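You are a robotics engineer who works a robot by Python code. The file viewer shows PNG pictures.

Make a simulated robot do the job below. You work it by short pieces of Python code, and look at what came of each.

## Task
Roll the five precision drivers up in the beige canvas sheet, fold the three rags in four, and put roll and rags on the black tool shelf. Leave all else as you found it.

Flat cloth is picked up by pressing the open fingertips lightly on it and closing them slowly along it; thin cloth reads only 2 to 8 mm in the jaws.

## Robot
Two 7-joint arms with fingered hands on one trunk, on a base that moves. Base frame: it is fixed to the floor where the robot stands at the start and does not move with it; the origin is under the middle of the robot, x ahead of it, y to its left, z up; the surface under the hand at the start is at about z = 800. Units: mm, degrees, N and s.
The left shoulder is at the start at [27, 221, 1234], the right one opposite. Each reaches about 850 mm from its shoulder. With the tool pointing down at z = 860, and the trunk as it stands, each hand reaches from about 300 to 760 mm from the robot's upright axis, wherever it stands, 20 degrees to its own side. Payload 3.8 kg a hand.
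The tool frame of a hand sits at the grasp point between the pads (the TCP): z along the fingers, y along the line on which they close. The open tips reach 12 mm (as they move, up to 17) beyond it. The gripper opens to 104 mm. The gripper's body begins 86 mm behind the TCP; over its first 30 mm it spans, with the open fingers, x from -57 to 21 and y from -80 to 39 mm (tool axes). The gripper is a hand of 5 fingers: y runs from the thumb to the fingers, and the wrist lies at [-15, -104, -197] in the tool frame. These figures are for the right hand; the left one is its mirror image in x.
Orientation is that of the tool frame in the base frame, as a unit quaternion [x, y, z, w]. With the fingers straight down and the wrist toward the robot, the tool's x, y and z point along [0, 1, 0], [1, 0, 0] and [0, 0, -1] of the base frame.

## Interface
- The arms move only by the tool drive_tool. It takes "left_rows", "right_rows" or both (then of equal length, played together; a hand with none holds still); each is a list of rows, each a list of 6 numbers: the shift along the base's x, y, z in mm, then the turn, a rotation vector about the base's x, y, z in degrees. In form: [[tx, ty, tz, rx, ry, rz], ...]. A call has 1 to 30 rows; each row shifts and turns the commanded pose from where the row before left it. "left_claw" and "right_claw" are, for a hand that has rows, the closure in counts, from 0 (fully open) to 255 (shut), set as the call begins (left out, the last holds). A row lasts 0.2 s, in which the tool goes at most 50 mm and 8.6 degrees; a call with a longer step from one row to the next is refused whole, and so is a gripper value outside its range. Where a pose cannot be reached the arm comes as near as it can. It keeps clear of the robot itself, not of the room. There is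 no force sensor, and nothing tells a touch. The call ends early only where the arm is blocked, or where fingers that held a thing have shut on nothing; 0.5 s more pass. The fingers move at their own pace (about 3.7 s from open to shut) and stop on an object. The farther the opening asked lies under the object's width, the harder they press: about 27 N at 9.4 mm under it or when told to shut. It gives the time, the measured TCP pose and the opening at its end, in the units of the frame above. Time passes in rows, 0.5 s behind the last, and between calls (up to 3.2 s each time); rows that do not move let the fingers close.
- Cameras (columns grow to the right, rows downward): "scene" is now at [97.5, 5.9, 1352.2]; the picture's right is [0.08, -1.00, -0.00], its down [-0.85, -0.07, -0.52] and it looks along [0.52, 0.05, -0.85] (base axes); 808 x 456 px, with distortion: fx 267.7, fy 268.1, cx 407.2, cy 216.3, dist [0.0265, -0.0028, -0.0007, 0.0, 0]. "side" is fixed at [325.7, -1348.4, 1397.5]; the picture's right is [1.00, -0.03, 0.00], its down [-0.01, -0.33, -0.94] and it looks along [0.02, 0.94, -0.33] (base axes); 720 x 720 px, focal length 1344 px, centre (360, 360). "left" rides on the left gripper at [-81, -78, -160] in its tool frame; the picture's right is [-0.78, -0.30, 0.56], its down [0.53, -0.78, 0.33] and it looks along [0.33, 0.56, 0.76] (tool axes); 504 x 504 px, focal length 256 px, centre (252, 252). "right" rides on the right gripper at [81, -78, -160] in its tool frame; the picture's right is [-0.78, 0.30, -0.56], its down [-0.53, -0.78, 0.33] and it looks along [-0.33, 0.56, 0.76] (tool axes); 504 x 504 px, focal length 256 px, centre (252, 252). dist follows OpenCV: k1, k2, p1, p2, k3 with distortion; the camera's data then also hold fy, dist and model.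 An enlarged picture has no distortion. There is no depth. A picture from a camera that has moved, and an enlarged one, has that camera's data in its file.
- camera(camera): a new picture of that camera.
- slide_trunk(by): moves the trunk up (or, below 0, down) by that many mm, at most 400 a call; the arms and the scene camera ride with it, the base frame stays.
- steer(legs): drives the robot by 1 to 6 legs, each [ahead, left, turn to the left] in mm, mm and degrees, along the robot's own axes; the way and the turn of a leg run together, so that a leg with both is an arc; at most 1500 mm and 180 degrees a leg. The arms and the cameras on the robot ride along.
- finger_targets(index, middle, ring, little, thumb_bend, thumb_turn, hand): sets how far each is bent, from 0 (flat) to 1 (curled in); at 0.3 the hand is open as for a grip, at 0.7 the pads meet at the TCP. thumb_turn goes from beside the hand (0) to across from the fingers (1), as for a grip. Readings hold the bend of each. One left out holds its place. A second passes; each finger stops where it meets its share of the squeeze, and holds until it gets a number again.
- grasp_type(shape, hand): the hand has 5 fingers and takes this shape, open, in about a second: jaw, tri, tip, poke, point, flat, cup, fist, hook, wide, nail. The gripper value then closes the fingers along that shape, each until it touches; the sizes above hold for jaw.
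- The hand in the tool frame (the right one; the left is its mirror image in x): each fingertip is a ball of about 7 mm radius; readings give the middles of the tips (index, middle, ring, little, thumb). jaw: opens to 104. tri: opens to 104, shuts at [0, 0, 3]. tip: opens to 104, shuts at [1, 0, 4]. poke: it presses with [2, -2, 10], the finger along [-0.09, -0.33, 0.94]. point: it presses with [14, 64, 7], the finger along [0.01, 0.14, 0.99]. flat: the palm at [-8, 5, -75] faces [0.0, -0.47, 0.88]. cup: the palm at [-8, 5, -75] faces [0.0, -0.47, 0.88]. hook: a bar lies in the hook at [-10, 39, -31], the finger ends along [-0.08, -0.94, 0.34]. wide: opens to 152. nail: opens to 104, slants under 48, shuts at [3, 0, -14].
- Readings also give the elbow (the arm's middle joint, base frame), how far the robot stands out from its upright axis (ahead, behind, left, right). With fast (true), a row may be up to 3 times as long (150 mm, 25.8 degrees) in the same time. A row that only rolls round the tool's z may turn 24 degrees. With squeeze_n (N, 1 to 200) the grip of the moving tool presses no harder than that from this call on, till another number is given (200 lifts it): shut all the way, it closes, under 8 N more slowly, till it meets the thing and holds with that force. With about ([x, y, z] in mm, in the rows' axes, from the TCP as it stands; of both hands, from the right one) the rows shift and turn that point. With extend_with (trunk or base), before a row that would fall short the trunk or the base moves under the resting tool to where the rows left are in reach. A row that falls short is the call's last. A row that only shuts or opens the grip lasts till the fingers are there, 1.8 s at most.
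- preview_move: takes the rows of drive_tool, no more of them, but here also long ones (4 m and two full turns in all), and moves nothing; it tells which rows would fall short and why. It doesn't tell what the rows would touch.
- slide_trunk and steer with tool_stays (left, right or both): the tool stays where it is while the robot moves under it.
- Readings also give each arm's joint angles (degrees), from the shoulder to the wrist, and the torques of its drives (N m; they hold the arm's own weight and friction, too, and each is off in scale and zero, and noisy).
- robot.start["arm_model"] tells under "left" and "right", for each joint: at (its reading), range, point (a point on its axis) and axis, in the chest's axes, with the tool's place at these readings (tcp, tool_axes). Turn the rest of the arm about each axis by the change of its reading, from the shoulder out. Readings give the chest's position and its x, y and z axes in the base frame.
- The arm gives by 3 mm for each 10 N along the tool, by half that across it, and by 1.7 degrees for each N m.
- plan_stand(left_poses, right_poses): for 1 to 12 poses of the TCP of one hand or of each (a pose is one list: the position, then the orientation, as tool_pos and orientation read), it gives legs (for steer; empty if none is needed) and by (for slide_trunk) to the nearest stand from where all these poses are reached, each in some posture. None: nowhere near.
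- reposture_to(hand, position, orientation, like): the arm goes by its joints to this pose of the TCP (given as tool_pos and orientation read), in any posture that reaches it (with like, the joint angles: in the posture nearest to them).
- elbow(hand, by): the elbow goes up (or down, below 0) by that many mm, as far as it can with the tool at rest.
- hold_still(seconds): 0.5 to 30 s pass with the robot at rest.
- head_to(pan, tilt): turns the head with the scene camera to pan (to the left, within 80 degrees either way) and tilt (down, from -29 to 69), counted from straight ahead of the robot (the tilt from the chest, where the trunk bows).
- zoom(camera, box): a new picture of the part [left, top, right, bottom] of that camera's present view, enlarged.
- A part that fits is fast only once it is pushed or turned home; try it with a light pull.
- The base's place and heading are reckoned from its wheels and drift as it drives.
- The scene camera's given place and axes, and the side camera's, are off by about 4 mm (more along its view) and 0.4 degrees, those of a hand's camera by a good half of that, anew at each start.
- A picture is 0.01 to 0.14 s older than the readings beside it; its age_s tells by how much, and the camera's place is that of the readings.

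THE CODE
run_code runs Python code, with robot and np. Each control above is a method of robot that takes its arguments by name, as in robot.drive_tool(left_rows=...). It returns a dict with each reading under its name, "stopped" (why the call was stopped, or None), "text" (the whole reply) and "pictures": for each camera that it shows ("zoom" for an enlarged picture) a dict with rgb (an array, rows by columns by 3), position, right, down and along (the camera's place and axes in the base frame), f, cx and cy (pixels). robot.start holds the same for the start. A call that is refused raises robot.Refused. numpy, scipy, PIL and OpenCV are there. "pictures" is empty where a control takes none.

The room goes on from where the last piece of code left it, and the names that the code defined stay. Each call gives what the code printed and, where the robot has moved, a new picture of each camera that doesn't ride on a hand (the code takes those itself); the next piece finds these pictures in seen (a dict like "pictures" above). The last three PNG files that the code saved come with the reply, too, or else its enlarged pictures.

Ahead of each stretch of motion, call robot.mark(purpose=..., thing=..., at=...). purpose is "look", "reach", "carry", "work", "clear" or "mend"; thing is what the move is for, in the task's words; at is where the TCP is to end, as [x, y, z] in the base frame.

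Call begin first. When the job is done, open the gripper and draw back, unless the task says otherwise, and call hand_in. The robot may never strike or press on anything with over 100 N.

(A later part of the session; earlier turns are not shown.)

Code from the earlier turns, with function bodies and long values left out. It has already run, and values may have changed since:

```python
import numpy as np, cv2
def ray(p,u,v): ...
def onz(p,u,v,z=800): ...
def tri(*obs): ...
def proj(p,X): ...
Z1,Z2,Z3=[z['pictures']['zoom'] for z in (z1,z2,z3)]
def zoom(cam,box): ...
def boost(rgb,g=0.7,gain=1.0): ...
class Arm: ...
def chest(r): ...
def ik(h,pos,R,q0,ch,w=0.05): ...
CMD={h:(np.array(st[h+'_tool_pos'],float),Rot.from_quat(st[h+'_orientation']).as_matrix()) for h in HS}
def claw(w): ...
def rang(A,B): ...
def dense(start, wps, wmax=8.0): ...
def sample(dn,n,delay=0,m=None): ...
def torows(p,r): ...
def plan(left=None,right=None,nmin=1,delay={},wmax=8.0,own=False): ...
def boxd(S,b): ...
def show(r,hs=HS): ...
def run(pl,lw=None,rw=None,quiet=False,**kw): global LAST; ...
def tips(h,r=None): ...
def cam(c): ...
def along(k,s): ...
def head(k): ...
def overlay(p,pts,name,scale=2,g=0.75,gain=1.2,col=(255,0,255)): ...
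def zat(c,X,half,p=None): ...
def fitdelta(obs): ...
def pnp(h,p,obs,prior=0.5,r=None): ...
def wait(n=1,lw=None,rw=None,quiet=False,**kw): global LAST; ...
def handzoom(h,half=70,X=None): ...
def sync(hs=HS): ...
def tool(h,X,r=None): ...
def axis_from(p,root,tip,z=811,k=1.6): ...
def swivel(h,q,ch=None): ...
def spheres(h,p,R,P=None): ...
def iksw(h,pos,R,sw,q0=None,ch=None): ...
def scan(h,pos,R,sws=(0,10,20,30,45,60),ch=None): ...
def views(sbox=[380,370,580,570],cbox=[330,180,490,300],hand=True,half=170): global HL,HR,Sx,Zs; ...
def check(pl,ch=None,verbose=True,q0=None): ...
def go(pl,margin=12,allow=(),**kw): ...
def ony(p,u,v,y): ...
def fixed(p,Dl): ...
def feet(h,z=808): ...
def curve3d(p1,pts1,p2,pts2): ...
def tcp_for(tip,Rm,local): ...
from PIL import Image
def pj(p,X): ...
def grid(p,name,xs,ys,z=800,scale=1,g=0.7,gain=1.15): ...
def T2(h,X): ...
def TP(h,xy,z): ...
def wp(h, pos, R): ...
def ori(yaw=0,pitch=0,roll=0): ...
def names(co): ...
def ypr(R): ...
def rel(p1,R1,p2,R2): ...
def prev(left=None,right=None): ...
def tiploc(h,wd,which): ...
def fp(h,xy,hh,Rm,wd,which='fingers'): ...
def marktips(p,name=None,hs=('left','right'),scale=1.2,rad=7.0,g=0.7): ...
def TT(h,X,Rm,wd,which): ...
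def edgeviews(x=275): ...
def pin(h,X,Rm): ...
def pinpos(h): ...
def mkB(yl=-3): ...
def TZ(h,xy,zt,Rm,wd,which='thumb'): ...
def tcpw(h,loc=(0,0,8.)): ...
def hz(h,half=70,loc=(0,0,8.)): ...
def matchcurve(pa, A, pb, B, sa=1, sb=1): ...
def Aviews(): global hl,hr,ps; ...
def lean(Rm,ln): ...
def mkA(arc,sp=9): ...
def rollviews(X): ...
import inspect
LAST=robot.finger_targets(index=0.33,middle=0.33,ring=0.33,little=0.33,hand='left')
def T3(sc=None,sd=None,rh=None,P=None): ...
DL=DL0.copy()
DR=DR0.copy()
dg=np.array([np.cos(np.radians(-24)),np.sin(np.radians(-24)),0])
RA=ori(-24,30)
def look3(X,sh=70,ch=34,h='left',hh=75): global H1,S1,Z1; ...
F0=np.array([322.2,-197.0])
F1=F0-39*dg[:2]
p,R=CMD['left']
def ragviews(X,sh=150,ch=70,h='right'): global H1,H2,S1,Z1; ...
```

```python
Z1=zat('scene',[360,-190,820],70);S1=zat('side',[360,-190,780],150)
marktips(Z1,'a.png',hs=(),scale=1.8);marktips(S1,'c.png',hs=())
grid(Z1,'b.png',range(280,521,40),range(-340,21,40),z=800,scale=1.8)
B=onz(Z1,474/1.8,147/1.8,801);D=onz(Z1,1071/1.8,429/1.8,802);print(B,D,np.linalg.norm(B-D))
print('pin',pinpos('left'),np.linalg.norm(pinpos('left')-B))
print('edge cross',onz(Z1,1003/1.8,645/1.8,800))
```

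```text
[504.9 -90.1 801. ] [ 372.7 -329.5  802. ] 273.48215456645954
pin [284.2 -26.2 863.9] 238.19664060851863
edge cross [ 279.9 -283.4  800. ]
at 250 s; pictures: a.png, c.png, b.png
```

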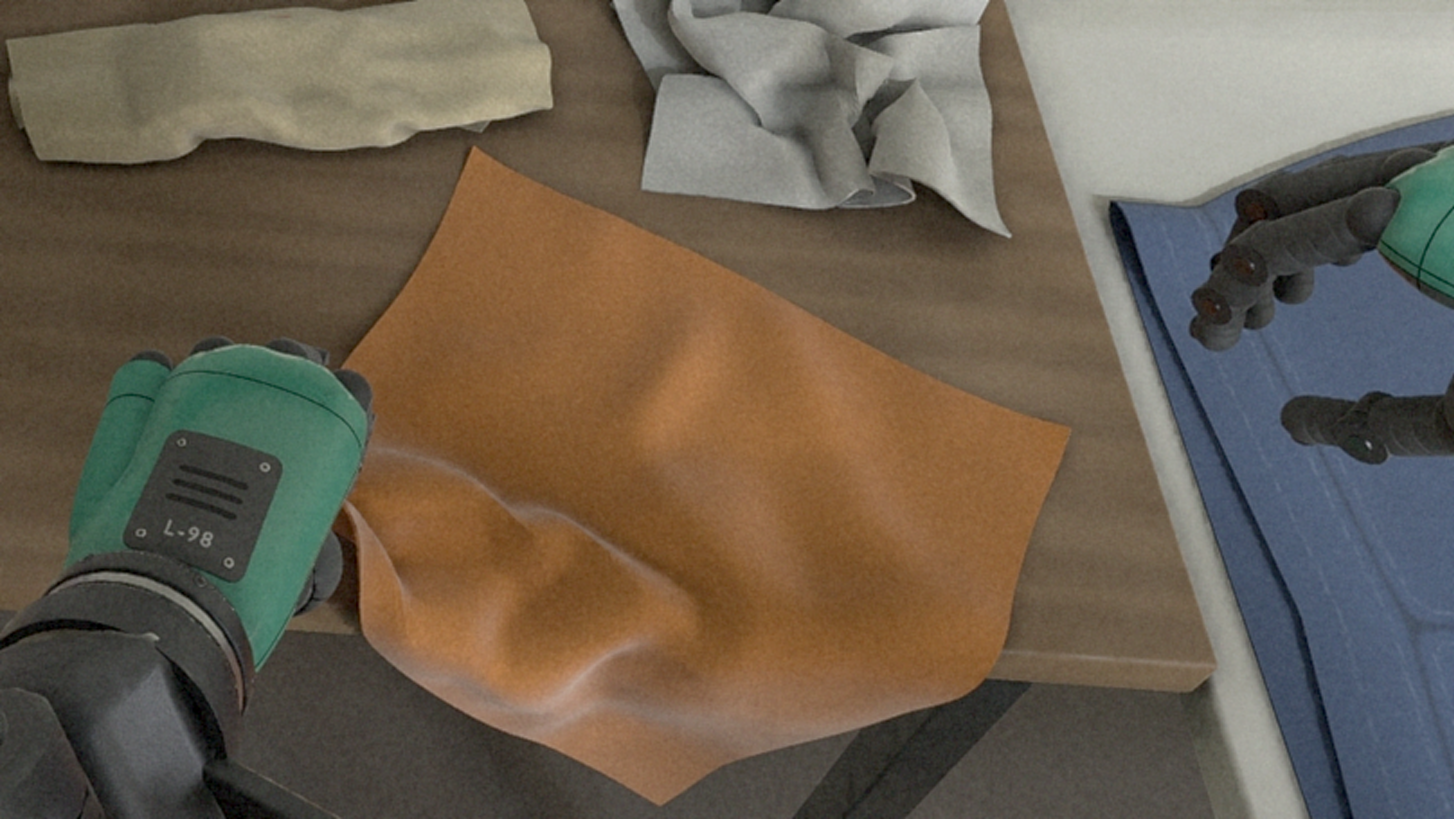

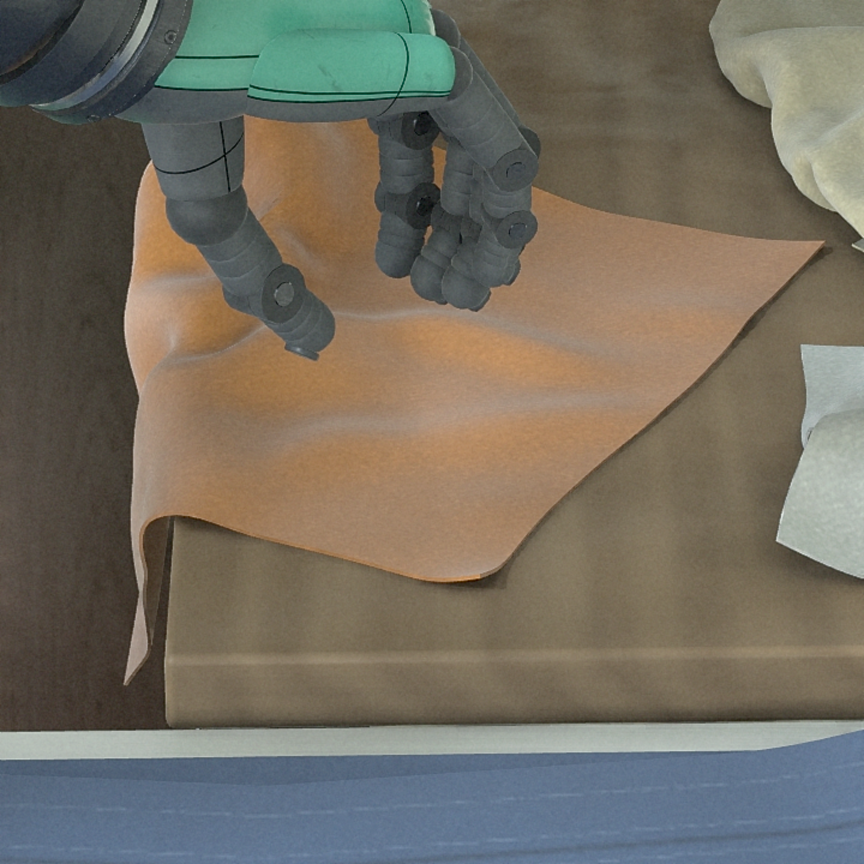

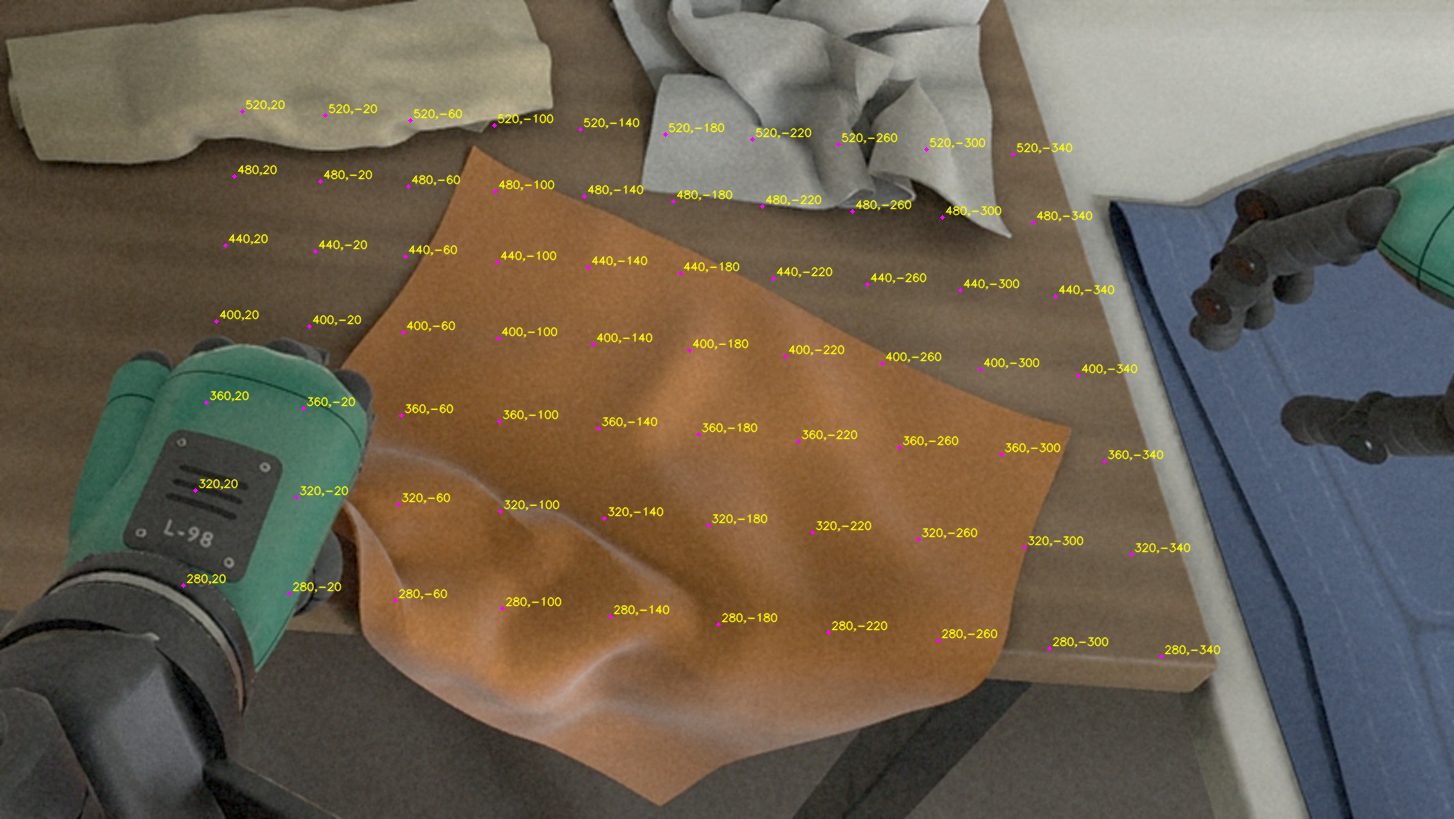

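```python
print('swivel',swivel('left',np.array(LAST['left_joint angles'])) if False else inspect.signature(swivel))
for pos,R in (([330,-45,890],ori(-14,20)),([330,-25,940],ori(-10,10)),([455,-25,825],ori(-8,0)),([270,-25,860],ori(-14,24))):
    print(pos);scan('left',np.array(pos,float),R,sws=(0,10,20,30))
print(LAST['left_elbow']);scan('left',*CMD['left'],sws=(0,10,20,30))
```

```text
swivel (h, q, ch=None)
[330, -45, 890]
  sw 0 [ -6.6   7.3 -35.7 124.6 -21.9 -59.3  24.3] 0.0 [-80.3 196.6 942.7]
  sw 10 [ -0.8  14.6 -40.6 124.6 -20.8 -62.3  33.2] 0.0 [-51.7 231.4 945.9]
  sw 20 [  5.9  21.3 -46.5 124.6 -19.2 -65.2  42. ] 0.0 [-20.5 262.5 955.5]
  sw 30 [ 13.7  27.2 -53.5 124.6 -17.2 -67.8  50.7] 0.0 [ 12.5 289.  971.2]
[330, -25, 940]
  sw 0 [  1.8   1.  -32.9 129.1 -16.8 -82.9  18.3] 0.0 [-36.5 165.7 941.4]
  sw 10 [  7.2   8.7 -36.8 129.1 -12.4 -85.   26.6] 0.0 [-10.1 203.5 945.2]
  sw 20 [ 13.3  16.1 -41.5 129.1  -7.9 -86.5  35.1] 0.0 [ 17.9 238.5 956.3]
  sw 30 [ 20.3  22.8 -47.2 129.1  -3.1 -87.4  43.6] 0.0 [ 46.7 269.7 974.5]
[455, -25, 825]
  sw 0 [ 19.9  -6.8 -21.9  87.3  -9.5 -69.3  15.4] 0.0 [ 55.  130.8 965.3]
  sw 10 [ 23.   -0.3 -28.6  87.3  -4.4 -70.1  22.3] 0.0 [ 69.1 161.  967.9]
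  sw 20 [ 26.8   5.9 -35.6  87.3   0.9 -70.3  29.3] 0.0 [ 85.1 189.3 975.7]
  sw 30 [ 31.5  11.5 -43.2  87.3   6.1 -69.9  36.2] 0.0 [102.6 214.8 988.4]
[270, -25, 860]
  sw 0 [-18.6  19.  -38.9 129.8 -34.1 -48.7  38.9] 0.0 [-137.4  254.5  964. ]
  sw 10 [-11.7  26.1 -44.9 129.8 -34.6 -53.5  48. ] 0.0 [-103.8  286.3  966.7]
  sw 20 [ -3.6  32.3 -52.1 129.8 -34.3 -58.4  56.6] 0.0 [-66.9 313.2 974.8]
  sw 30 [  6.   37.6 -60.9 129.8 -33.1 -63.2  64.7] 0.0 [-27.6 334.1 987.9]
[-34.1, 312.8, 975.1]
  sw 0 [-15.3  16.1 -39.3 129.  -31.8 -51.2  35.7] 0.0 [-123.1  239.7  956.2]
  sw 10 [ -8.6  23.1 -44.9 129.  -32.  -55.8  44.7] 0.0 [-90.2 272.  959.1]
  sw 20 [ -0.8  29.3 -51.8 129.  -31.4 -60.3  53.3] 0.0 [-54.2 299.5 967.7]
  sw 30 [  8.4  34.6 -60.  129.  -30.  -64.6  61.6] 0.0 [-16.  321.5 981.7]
at 250 s; pictures: none, as the robot has not moved
```

```python
robot.mark(purpose='reach',thing='orange rag',at=[280,-235,818])
LAST=robot.elbow(hand='left',by=-20);print(LAST['left_elbow'],LAST['left_tool_pos'],CMD['left'][0],LAST['stopped'])
RP=ori(0,-7)
pP=TZ('right',[298,-236],811.6,RP,22,'fingers');print(pP)
pl=plan(left=[(np.array([292,-38,875.]),ori(-14,22),5)],right=[(pP+[8,-20,55],ori(8,-2),28),(pP+[0,0,14],RP,15)],own=True)
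r=go(pl)
print(tips('right')+DR)
look3([298,-236,810],h='right',sh=110,ch=50,hh=110)
```

```text
[-93.0, 271.0, 959.0] [284.5, -34.7, 872.4] [285. -35. 872.] None
[ 282.5 -236.5  817.6]
left end q [ -6.5  21.3 -44.4 128.4 -28.2 -58.5  41.6] elbow [-80.6 263.2 955.9]
right end q [ -8.3  32.1 -16.5 128.8  11.3 -79.1  31.9] elbow [ -77.6 -414.   982.5]
rows 9 {'hands': (52, (14, 14), 9)} {'q2': (np.float64(21.3), 9)}
t 253.1 stopped None chest [-93.4, -44.3, 1236.9]
left [291.5 -38.2 875.1] err [-0.5 -0.2  0.1] 0.2 w 0.0 elbow [-81.0, 264.1, 955.9] q [-6.6, 21.3, -44.6, 128.5, -28.7, -58.4, 41.7] tq [3.7, -0.4, 0.9, 7.5, -0.53, 0.72, -0.01]
    tips [[-5.6, 10.7, 4.9], [10.7, 10.4, 4.2], [28.9, 3.1, 0.2], [42.8, 4.7, -12.0], [0.8, -0.2, 2.1]]
right [ 283.3 -236.3  832.2] err [0.8 0.2 0.6] 0.4 w 22.5 elbow [-65.0, -436.0, 995.9] q [-5.9, 37.7, -19.8, 128.9, 13.6, -78.4, 37.4] tq [5.96, 4.28, 5.0, 6.43, -0.3, 0.78, 0.08]
    tips [[6.1, 18.2, 4.4], [-11.4, 18.5, 3.0], [-26.7, 18.3, -0.3], [-43.3, 19.7, -12.3], [0.8, -19.1, 2.6]]
[[ 298.3 -227.3  820.1]
 [ 298.7 -244.8  821.4]
 [ 298.8 -260.1  824.7]
 [ 301.6 -276.7  836.5]
 [ 261.5 -232.4  826.5]]
at 253 s; pictures: scene, side, c.png, a.png, b.png
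```

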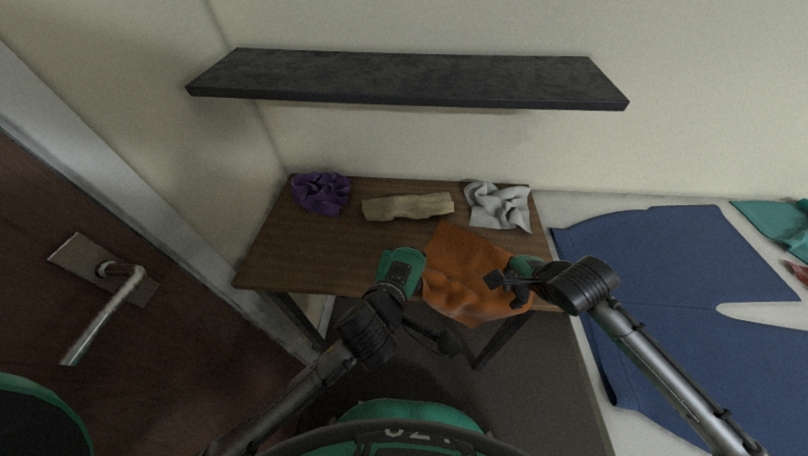

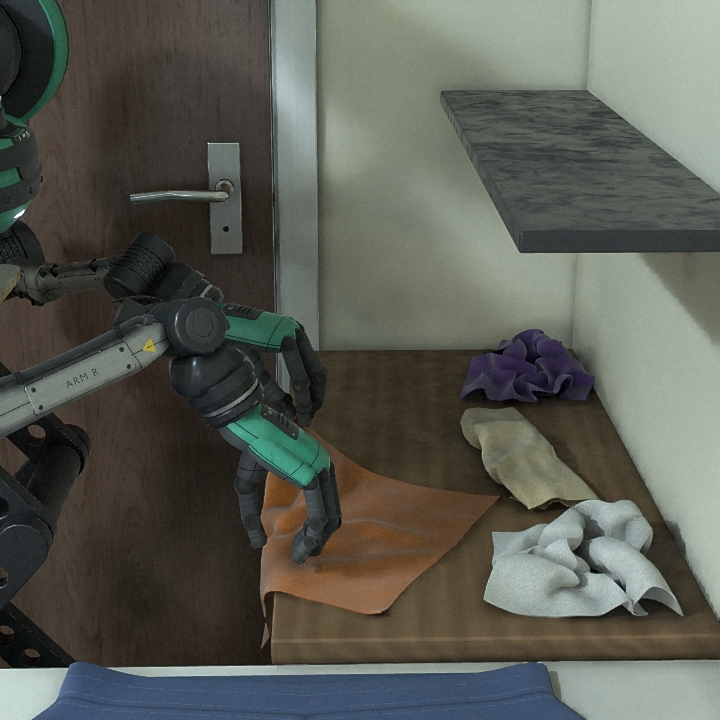

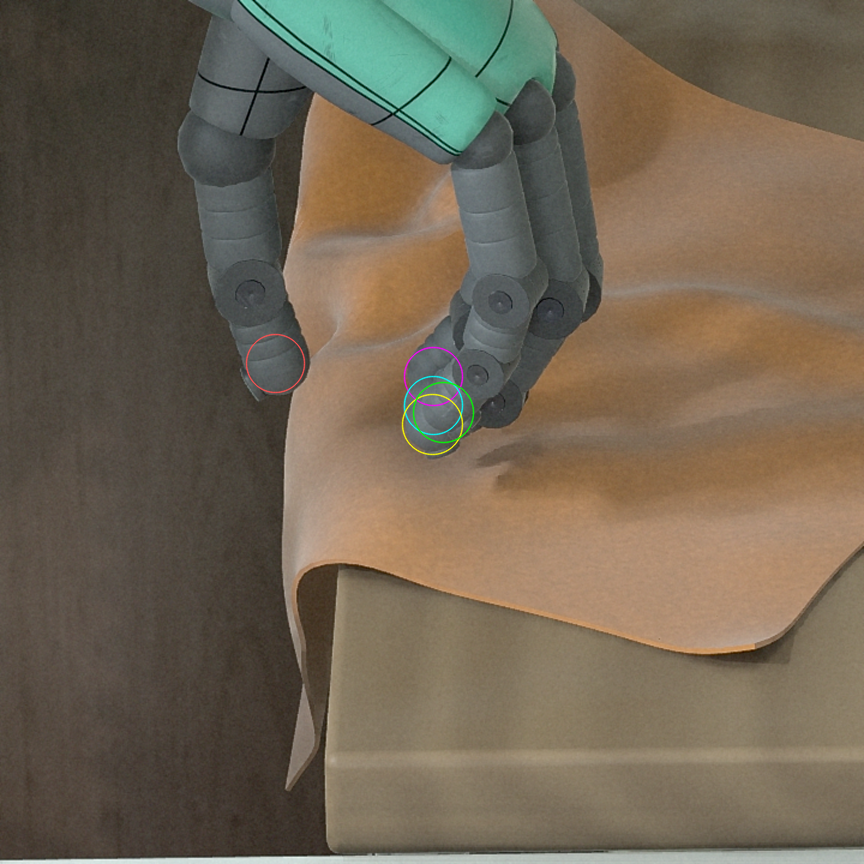

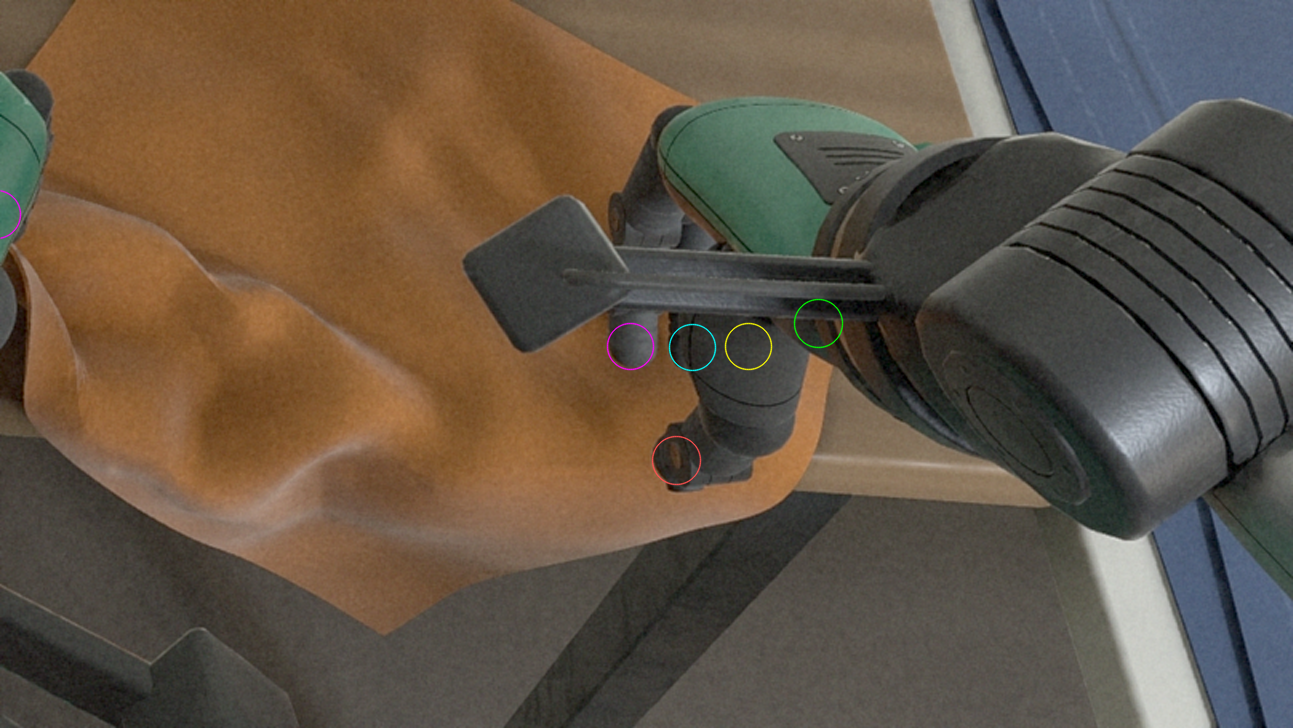

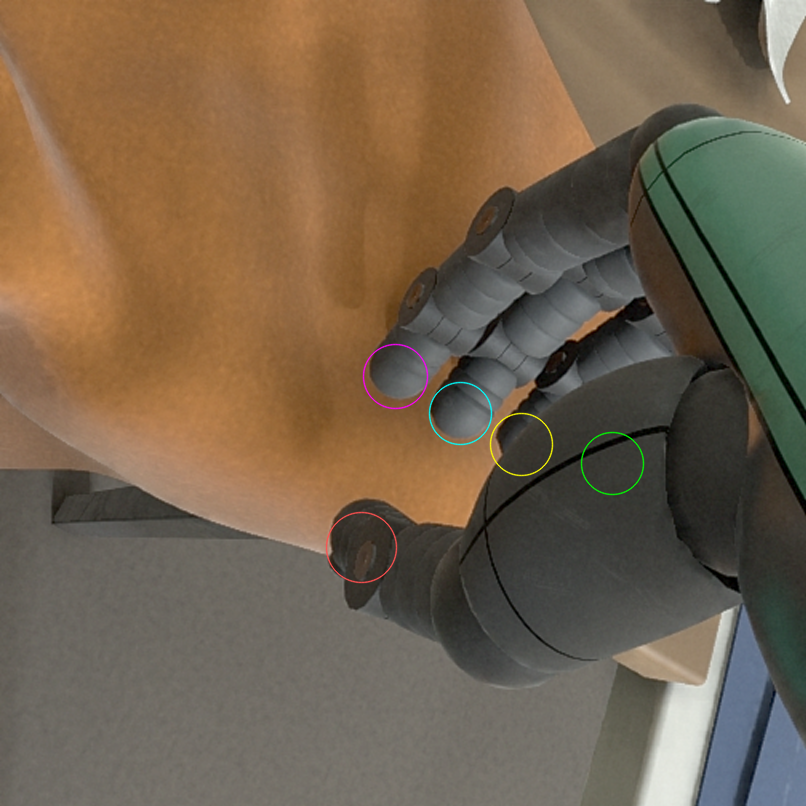

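```python
robot.mark(purpose='work',thing='orange rag',at=[410,-235,818])
r=go(plan(right=[(pP+[0,0,0.4],RP,5)]),allow=('right table',),quiet=True)
print(tips('right')[[0,1,4]],LAST['right_joint torques'],LAST['right_tool_pos'])
RP2=ori(18,-6);pP2=TZ('right',[424,-233],812.0,RP2,22,'fingers')
pl=plan(left=[(np.array([328,-42,892.]),ori(-14,20),5)],right=[(pP2,RP2,13)])
r=go(pl,allow=('right table',))
ragviews([360,-190,810])
```

```text
right end q [ -6.7  37.5 -20.5 127.1  12.5 -75.7  37.3] elbow [ -68.8 -434.9  995.5]
rows 4 {'hands': (51, (14, 14), 2)} {}
[[ 301.  -230.4  812. ]
 [ 301.4 -247.9  813.3]
 [ 264.2 -235.5  818.4]] [5.83, 3.07, 4.8, 6.68, -0.27, 0.7, 0.05] [283.5, -236.4, 818.6]
left end q [  1.3  17.8 -42.6 125.4 -20.  -63.6  36.6] elbow [-41.7 246.9 950. ]
right end q [ 18.1  33.4 -25.8 100.9  31.3 -68.1  10.3] elbow [  35.4 -415.7  999.1]
rows 11 {'hands': (51, (14, 14), 0)} {'q2': (np.float64(17.8), 11)}
t 257.4 stopped None chest [-93.5, -44.2, 1236.9]
left [327.9 -42.1 892.3] err [-0.1 -0.1  0.3] 0.3 w 0.0 elbow [-42.9, 245.1, 949.1] q [1.1, 17.3, -42.5, 125.5, -20.5, -63.8, 36.4] tq [4.91, -1.05, 1.28, 7.19, -0.54, 0.82, 0.0]
    tips [[-5.6, 10.7, 4.9], [10.7, 10.4, 4.2], [28.9, 3.1, 0.2], [42.8, 4.7, -12.0], [0.8, -0.2, 2.1]]
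right [ 409.8 -238.7  818.8] err [1.3 0.5 1.1] 0.3 w 21.8 elbow [37.2, -414.9, 998.9] q [18.4, 33.2, -25.7, 100.8, 31.1, -68.5, 10.6] tq [10.55, 4.02, 5.87, 5.7, -0.05, 0.77, 0.11]
    tips [[5.5, 17.1, 3.6], [-11.4, 18.5, 3.0], [-26.7, 18.3, -0.3], [-43.3, 19.7, -12.3], [0.8, -19.1, 2.6]]
at 258 s; pictures: scene, side, c.png, a.png, b.png
```

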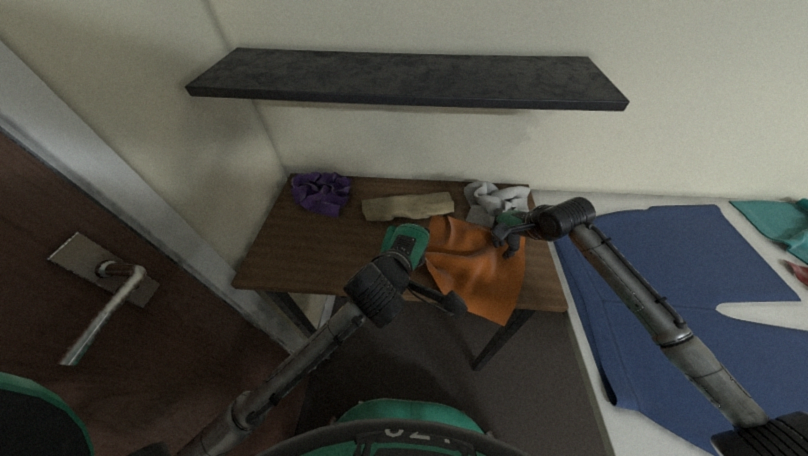

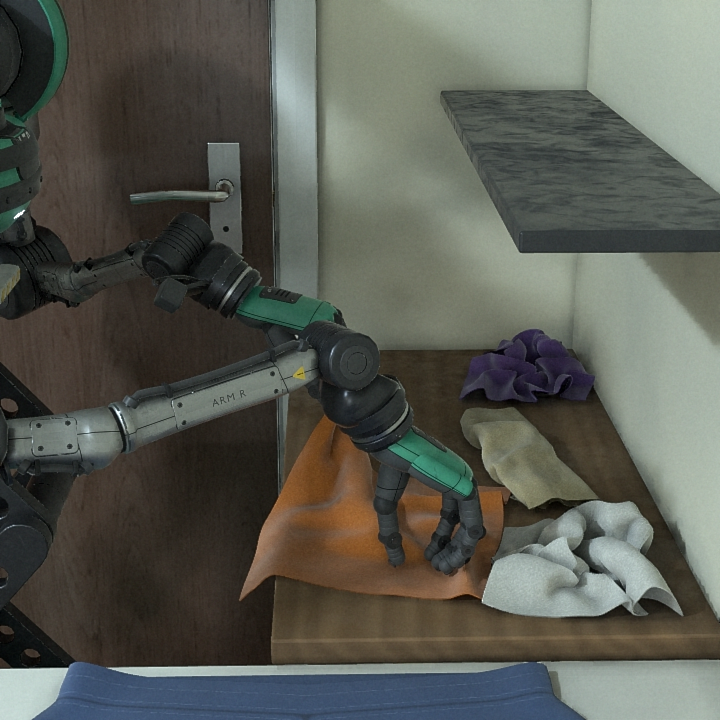

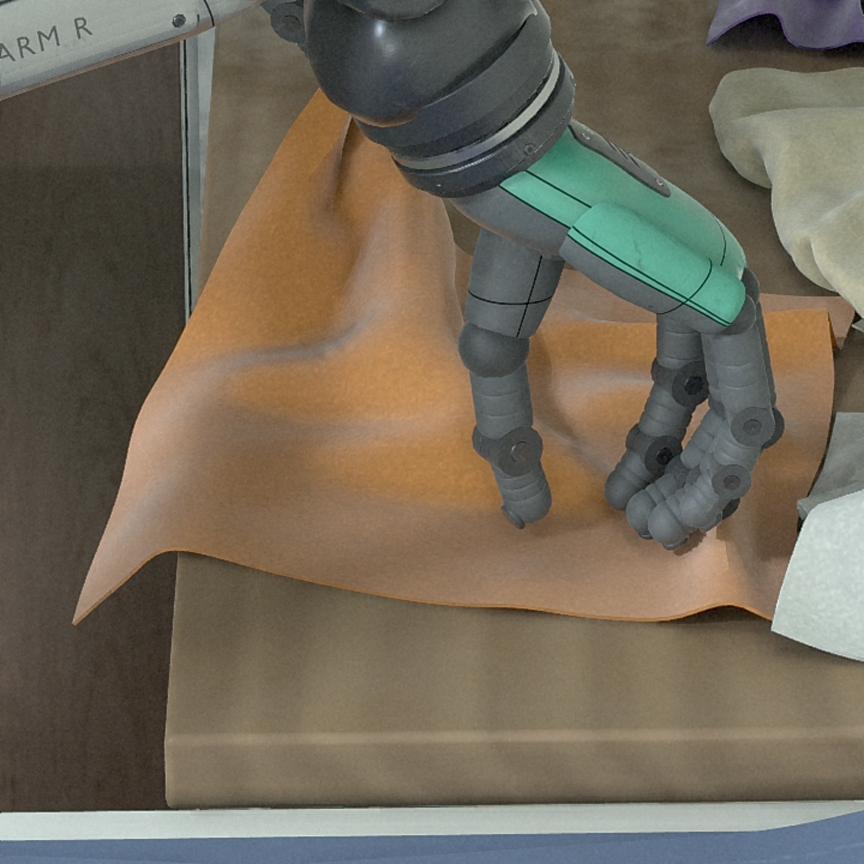

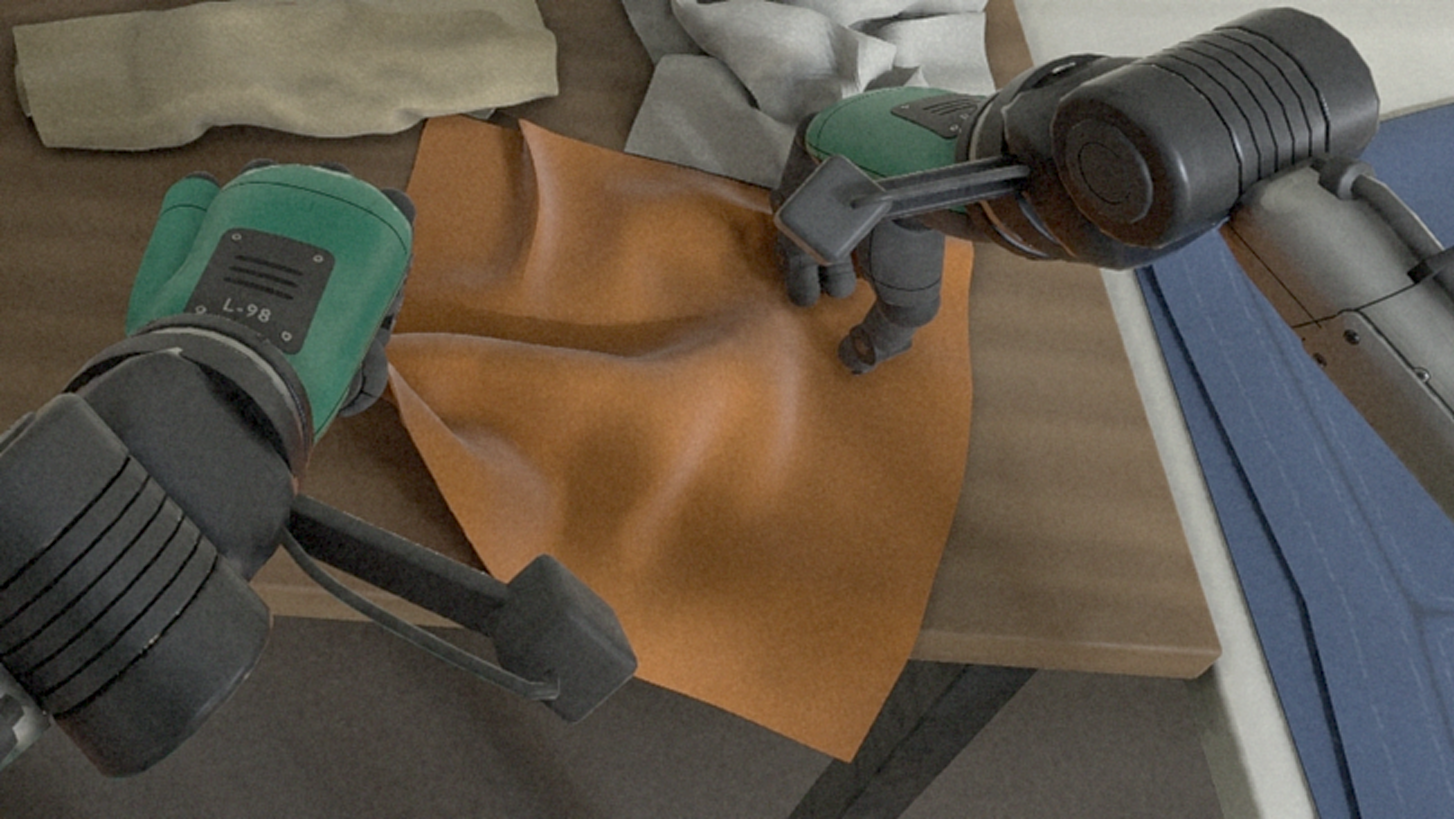

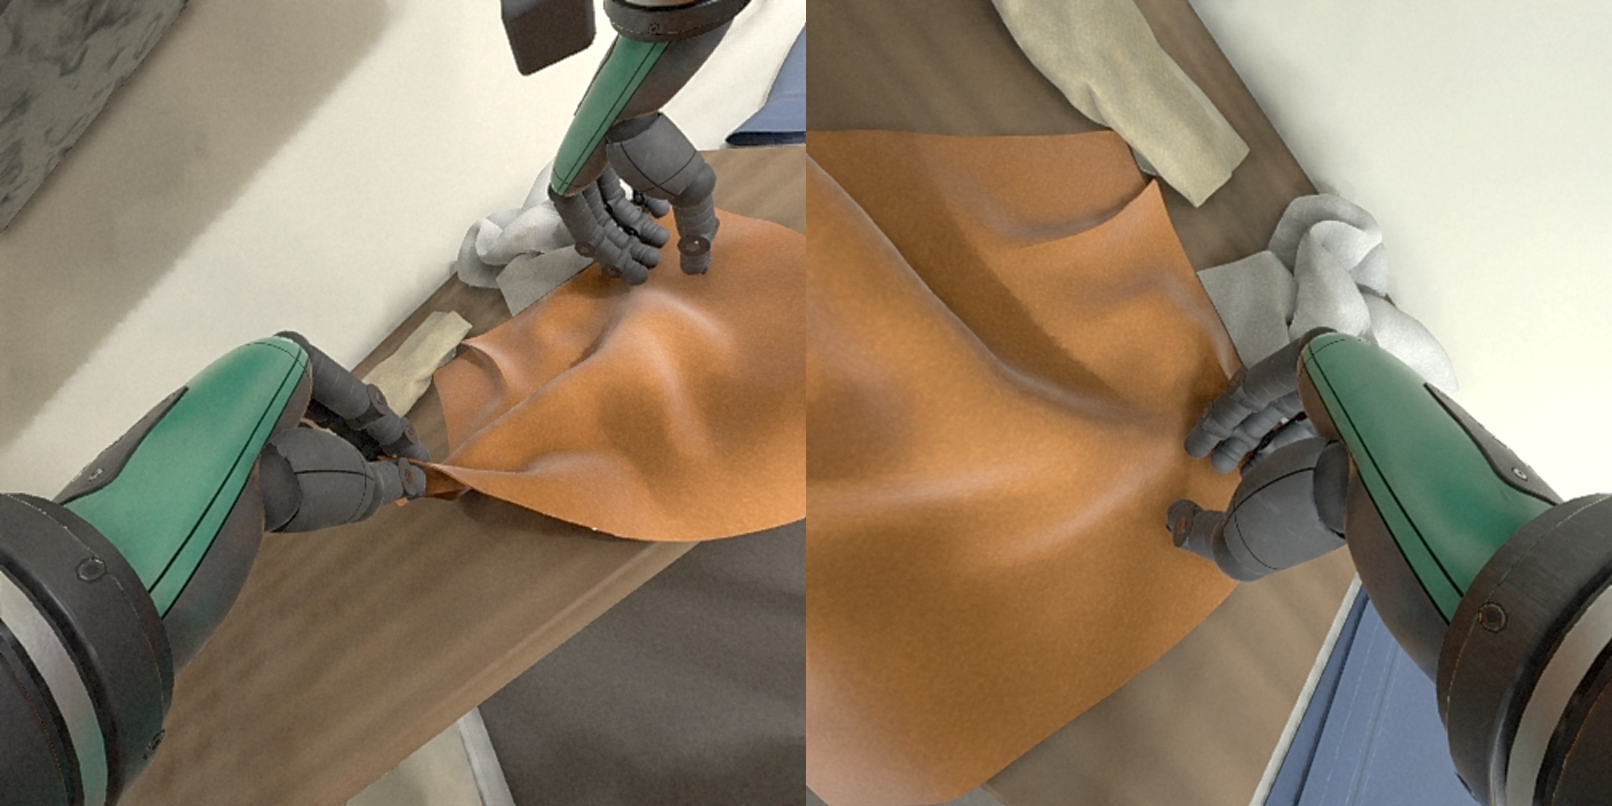

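```python
C=tri((Z1,849/1.8,762/1.8),(S1,73/1.2,624/1.2));print(C)
print(onz(Z1,915/1.8,635/1.8,800),onz(Z1,637/1.8,678/1.8,795))
```

```text
(array([ 241.5, -229.8,  762.1]), [0.1, 0.1])
[ 275.9 -249.   800. ] [ 254. -147.  795.]
at 258 s; pictures: none, as the robot has not moved
```

```python
pP3=TZ('right',[452,-230],812.0,ori(21,-6),22,'fingers')
r=go(plan(right=[(pP3,ori(21,-6),9)]),allow=('right table',),quiet=True)
robot.mark(purpose='reach',thing='orange rag',at=[268,-228,825])
RC=ori(26,33);FC=np.array([286,-216.])
pC=TZ('right',FC,811.3,RC,44,'fingers');print(pC)
pl=plan(right=[(pP3+[-3,0,22],ori(21,-4),12),(np.array([330,-232,870.]),ori(24,20),28),(pC+[-4,-2,55],RC,22),(pC+[-3,-1,24],RC,14)])
r=go(pl,rw=44)
print(tips('right')+DR)
look3([275,-222,800],h='right',sh=70,ch=34,hh=80)
```

```text
right end q [ 23.8  31.1 -27.2  93.6  34.2 -67.1   4.5] elbow [  59.9 -404.6 1002.9]
rows 5 {} {}
[ 263.2 -228.5  798.4]
right end q [-40.5  40.3  -5.1 124.5  23.   -3.    1.9] elbow [-188.5 -451.9 1052.5]
rows 13 {} {}
t 262.2 stopped None chest [-93.6, -44.3, 1236.9]
right [ 260.1 -229.1  822.8] err [-0.1  0.4  0.4] 0.3 w 43.9 elbow [-188.0, -453.0, 1053.0] q [-40.5, 40.7, -5.2, 124.7, 19.2, -3.3, 6.2] tq [2.14, 3.68, 4.47, 7.05, 0.07, 1.28, 0.03]
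    tips [[6.0, 28.8, 4.0], [-11.4, 28.8, 3.5], [-28.2, 30.0, 0.2], [-43.0, 31.5, -11.6], [0.1, -29.2, 2.2]]
[[ 278.6 -209.1  829.6]
 [ 286.1 -224.9  829.9]
 [ 292.8 -240.3  833.3]
 [ 294.7 -255.9  844. ]
 [ 236.6 -236.2  799.6]]
at 262 s; pictures: scene, side, c.png, a.png, b.png
```

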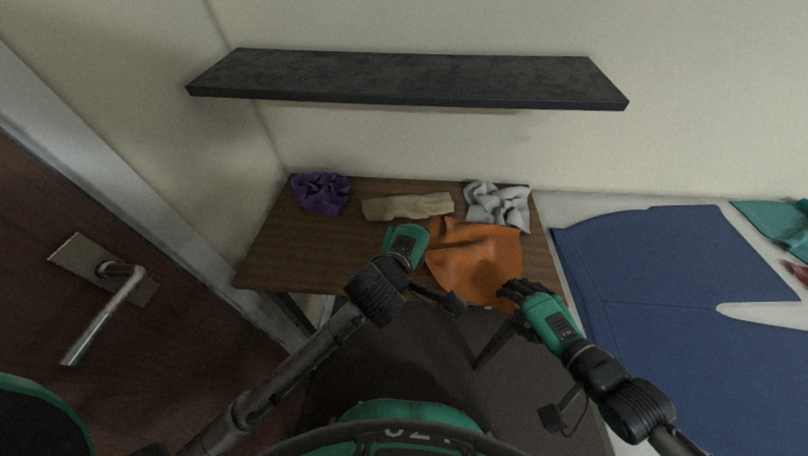

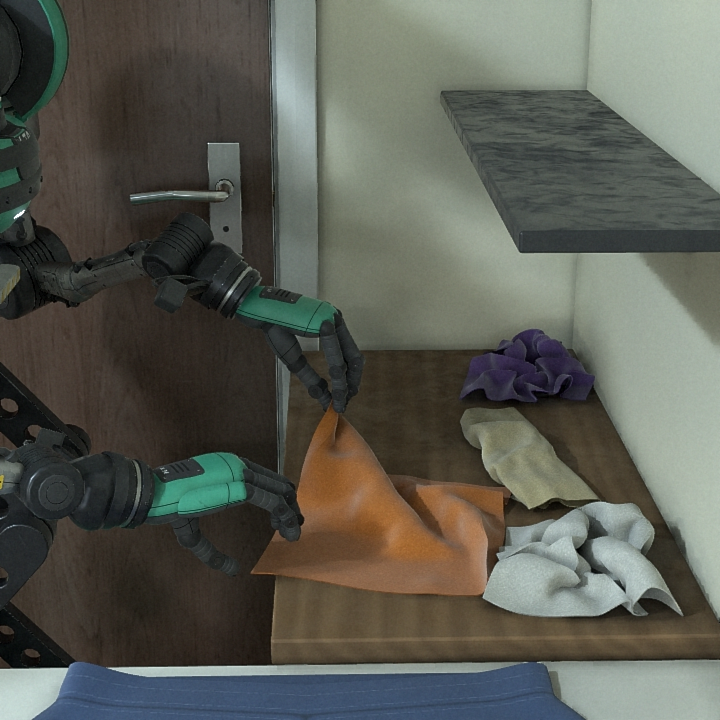

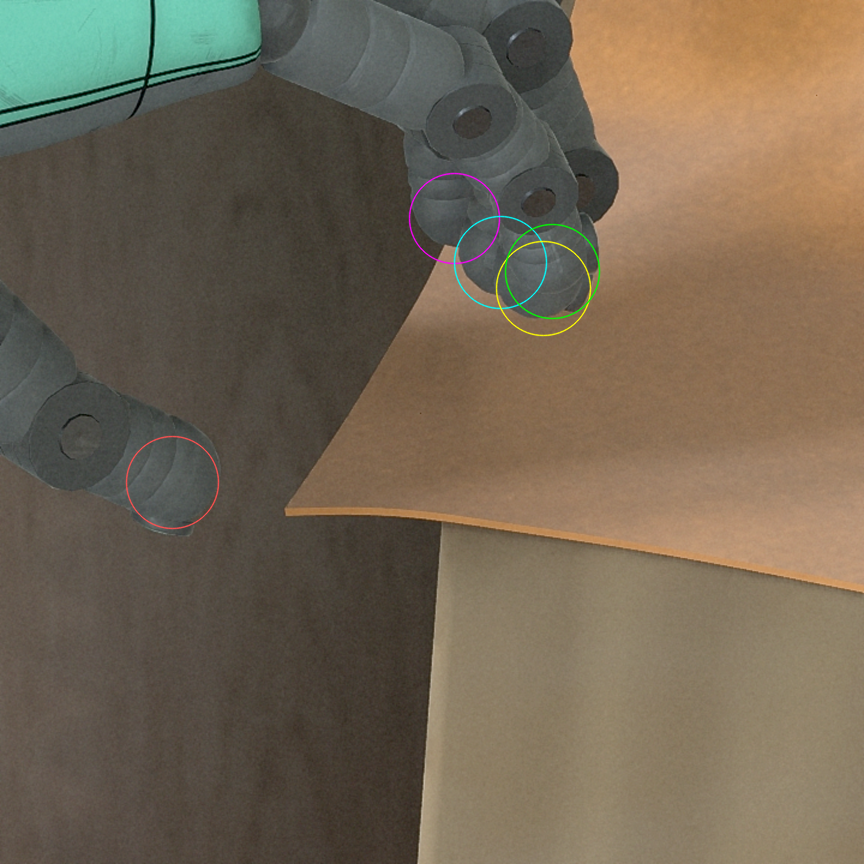

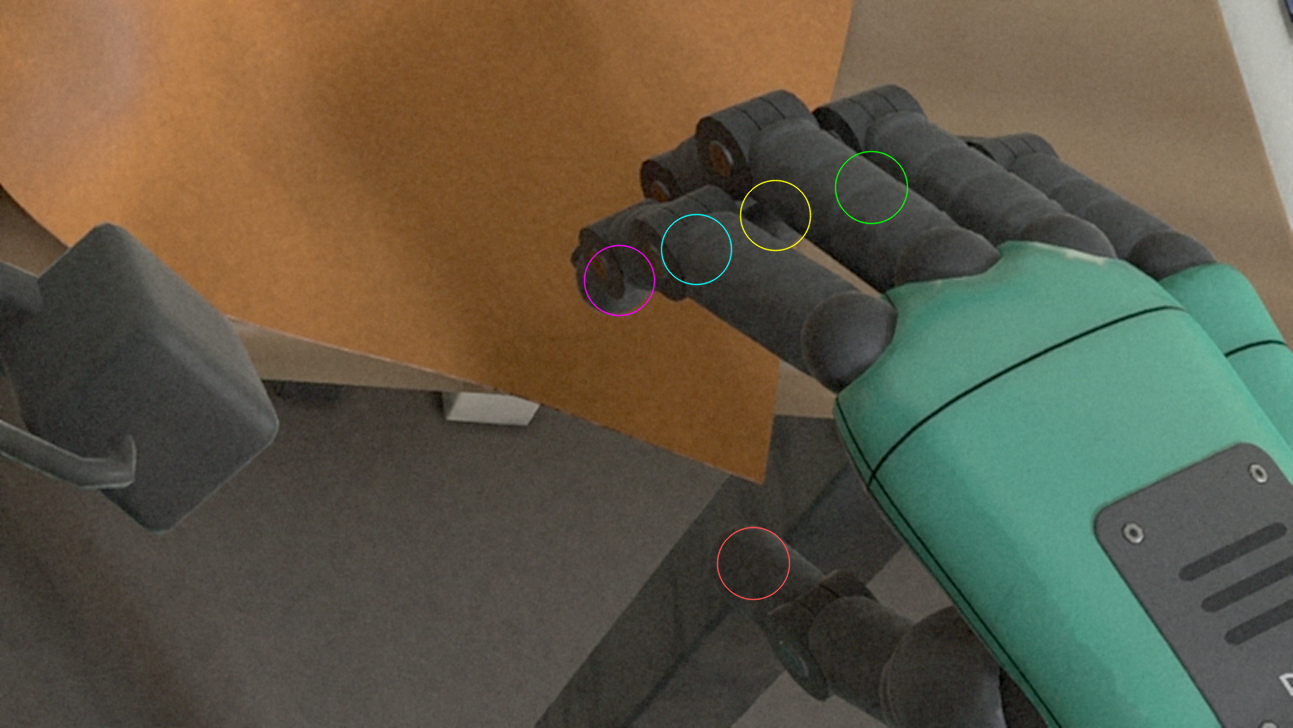

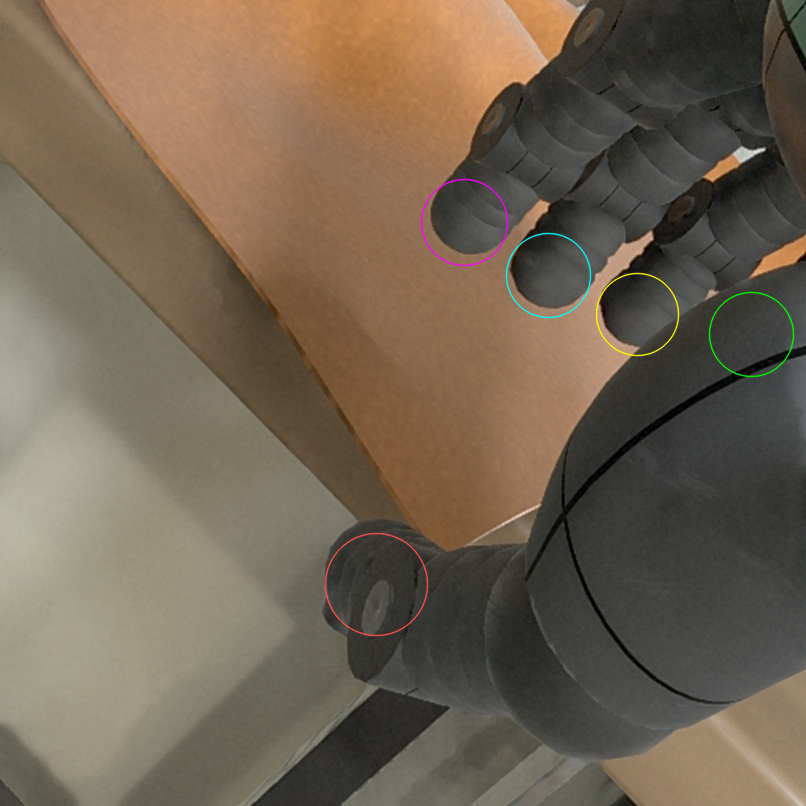

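```python
C=tri((Z1,764/1.6,484/1.6),(S1,286/1.2,512/1.2));print(C)
print(onz(Z1,778/1.6,370/1.6,800),onz(Z1,465/1.6,381/1.6,800), pj(H1,C[0])*1.6)
Sa=zat('side',pinpos('left'),45);Ha=hz('left',45)
Image.fromarray(np.hstack([marktips(Sa,hs=(),scale=1.12),marktips(Ha,hs=(),scale=1.6)])).save('a.png')
```

```text
(array([ 253.5, -241.7,  797.3]), [0.2, 0.2])
[ 275.9 -247.7  800. ] [ 268.8 -184.6  800. ] [436.  561.9]
at 262 s; pictures: a.png
```

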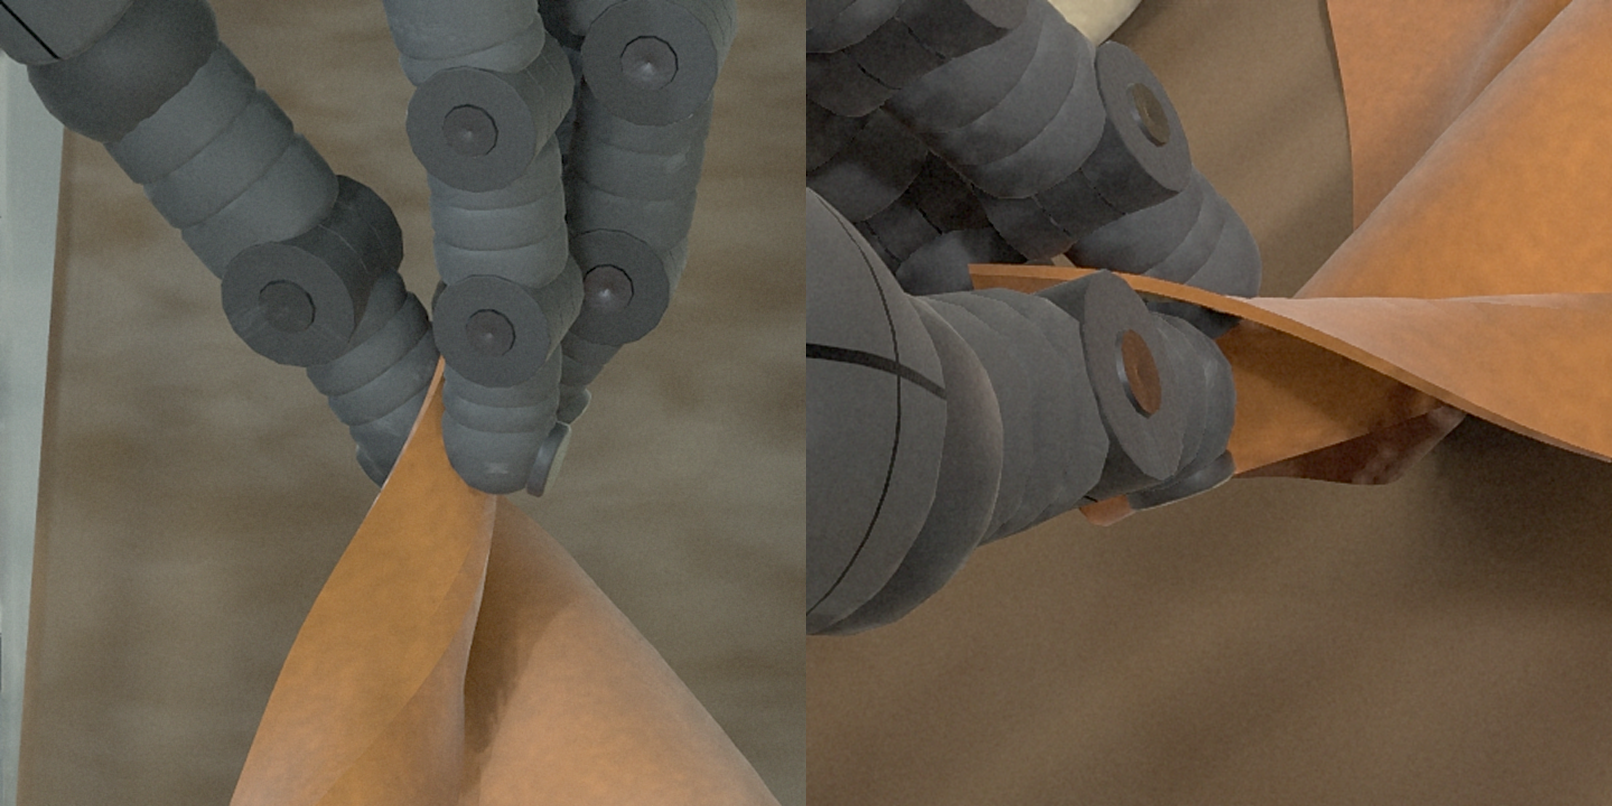

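```python
FC=np.array([281.0,-226.0])
robot.mark(purpose='reach',thing='orange rag',at=[275,-230,812])
r=go(plan(right=[(TZ('right',FC,813.0,RC,44,'fingers'),None,7)]),allow=('right table',),quiet=True)
robot.mark(purpose='work',thing='orange rag',at=[275,-235,835])
pc=TZ('right',FC+[-1,0],814.0,RC,0,'fingers')
r=go(plan(right=[(pc,None,3.2)]),rw=0,squeeze_n=15,allow=('right table',))
r=go(plan(right=[(pc+[2,-2,24],ori(24,29),8)]),allow=('right table',))
Sa=zat('side',pinpos('right'),55);Ha=hz('right',55)
Image.fromarray(np.hstack([marktips(Sa,hs=(),scale=1.12),marktips(Ha,hs=(),scale=1.6)])).save('a.png')
```

```text
right end q [-39.2  41.3  -7.1 119.8  19.2   1.1   6.1] elbow [-182.7 -455.4 1051.7]
rows 5 {} {}
right end q [-36.3  40.8  -7.6 121.3  19.4  -2.8   6.4] elbow [-174.3 -453.4 1044. ]
rows 8 {} {}
t 265.6 stopped None chest [-93.8, -44.2, 1237.0]
right [ 274.1 -229.2  815.4] err [0.3 1.3 2.4] 0.2 w 0.0 elbow [-173.9, -453.8, 1044.9] q [-36.3, 41.0, -7.5, 121.7, 19.5, -3.4, 6.7] tq [1.81, 3.96, 4.1, 5.45, 0.2, 0.65, 0.03]
    tips [[7.9, 3.0, 4.1], [-11.6, 0.9, 5.0], [-28.0, 0.4, -0.3], [-43.1, 2.0, -11.4], [-0.6, -11.3, 3.7]]
right end q [-37.5  39.4  -3.7 128.   19.2 -13.8   7.7] elbow [-180.6 -449.  1043.9]
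rows 5 {} {}
t 267.3 stopped None chest [-93.5, -44.3, 1236.9]
right [ 275.7 -231.8  837.6] err [-0.1  0.7  0.6] 0.4 w 0.0 elbow [-180.9, -448.1, 1043.9] q [-37.6, 39.1, -3.6, 128.3, 19.3, -14.1, 7.7] tq [2.43, 3.86, 4.44, 7.19, 0.23, 1.09, 0.08]
    tips [[1.4, 3.1, 4.1], [-11.0, 1.5, 4.9], [-27.9, -1.2, 0.3], [-43.1, 2.0, -11.4], [-1.0, -9.1, 3.1]]
at 267 s; pictures: scene, side, a.png
```

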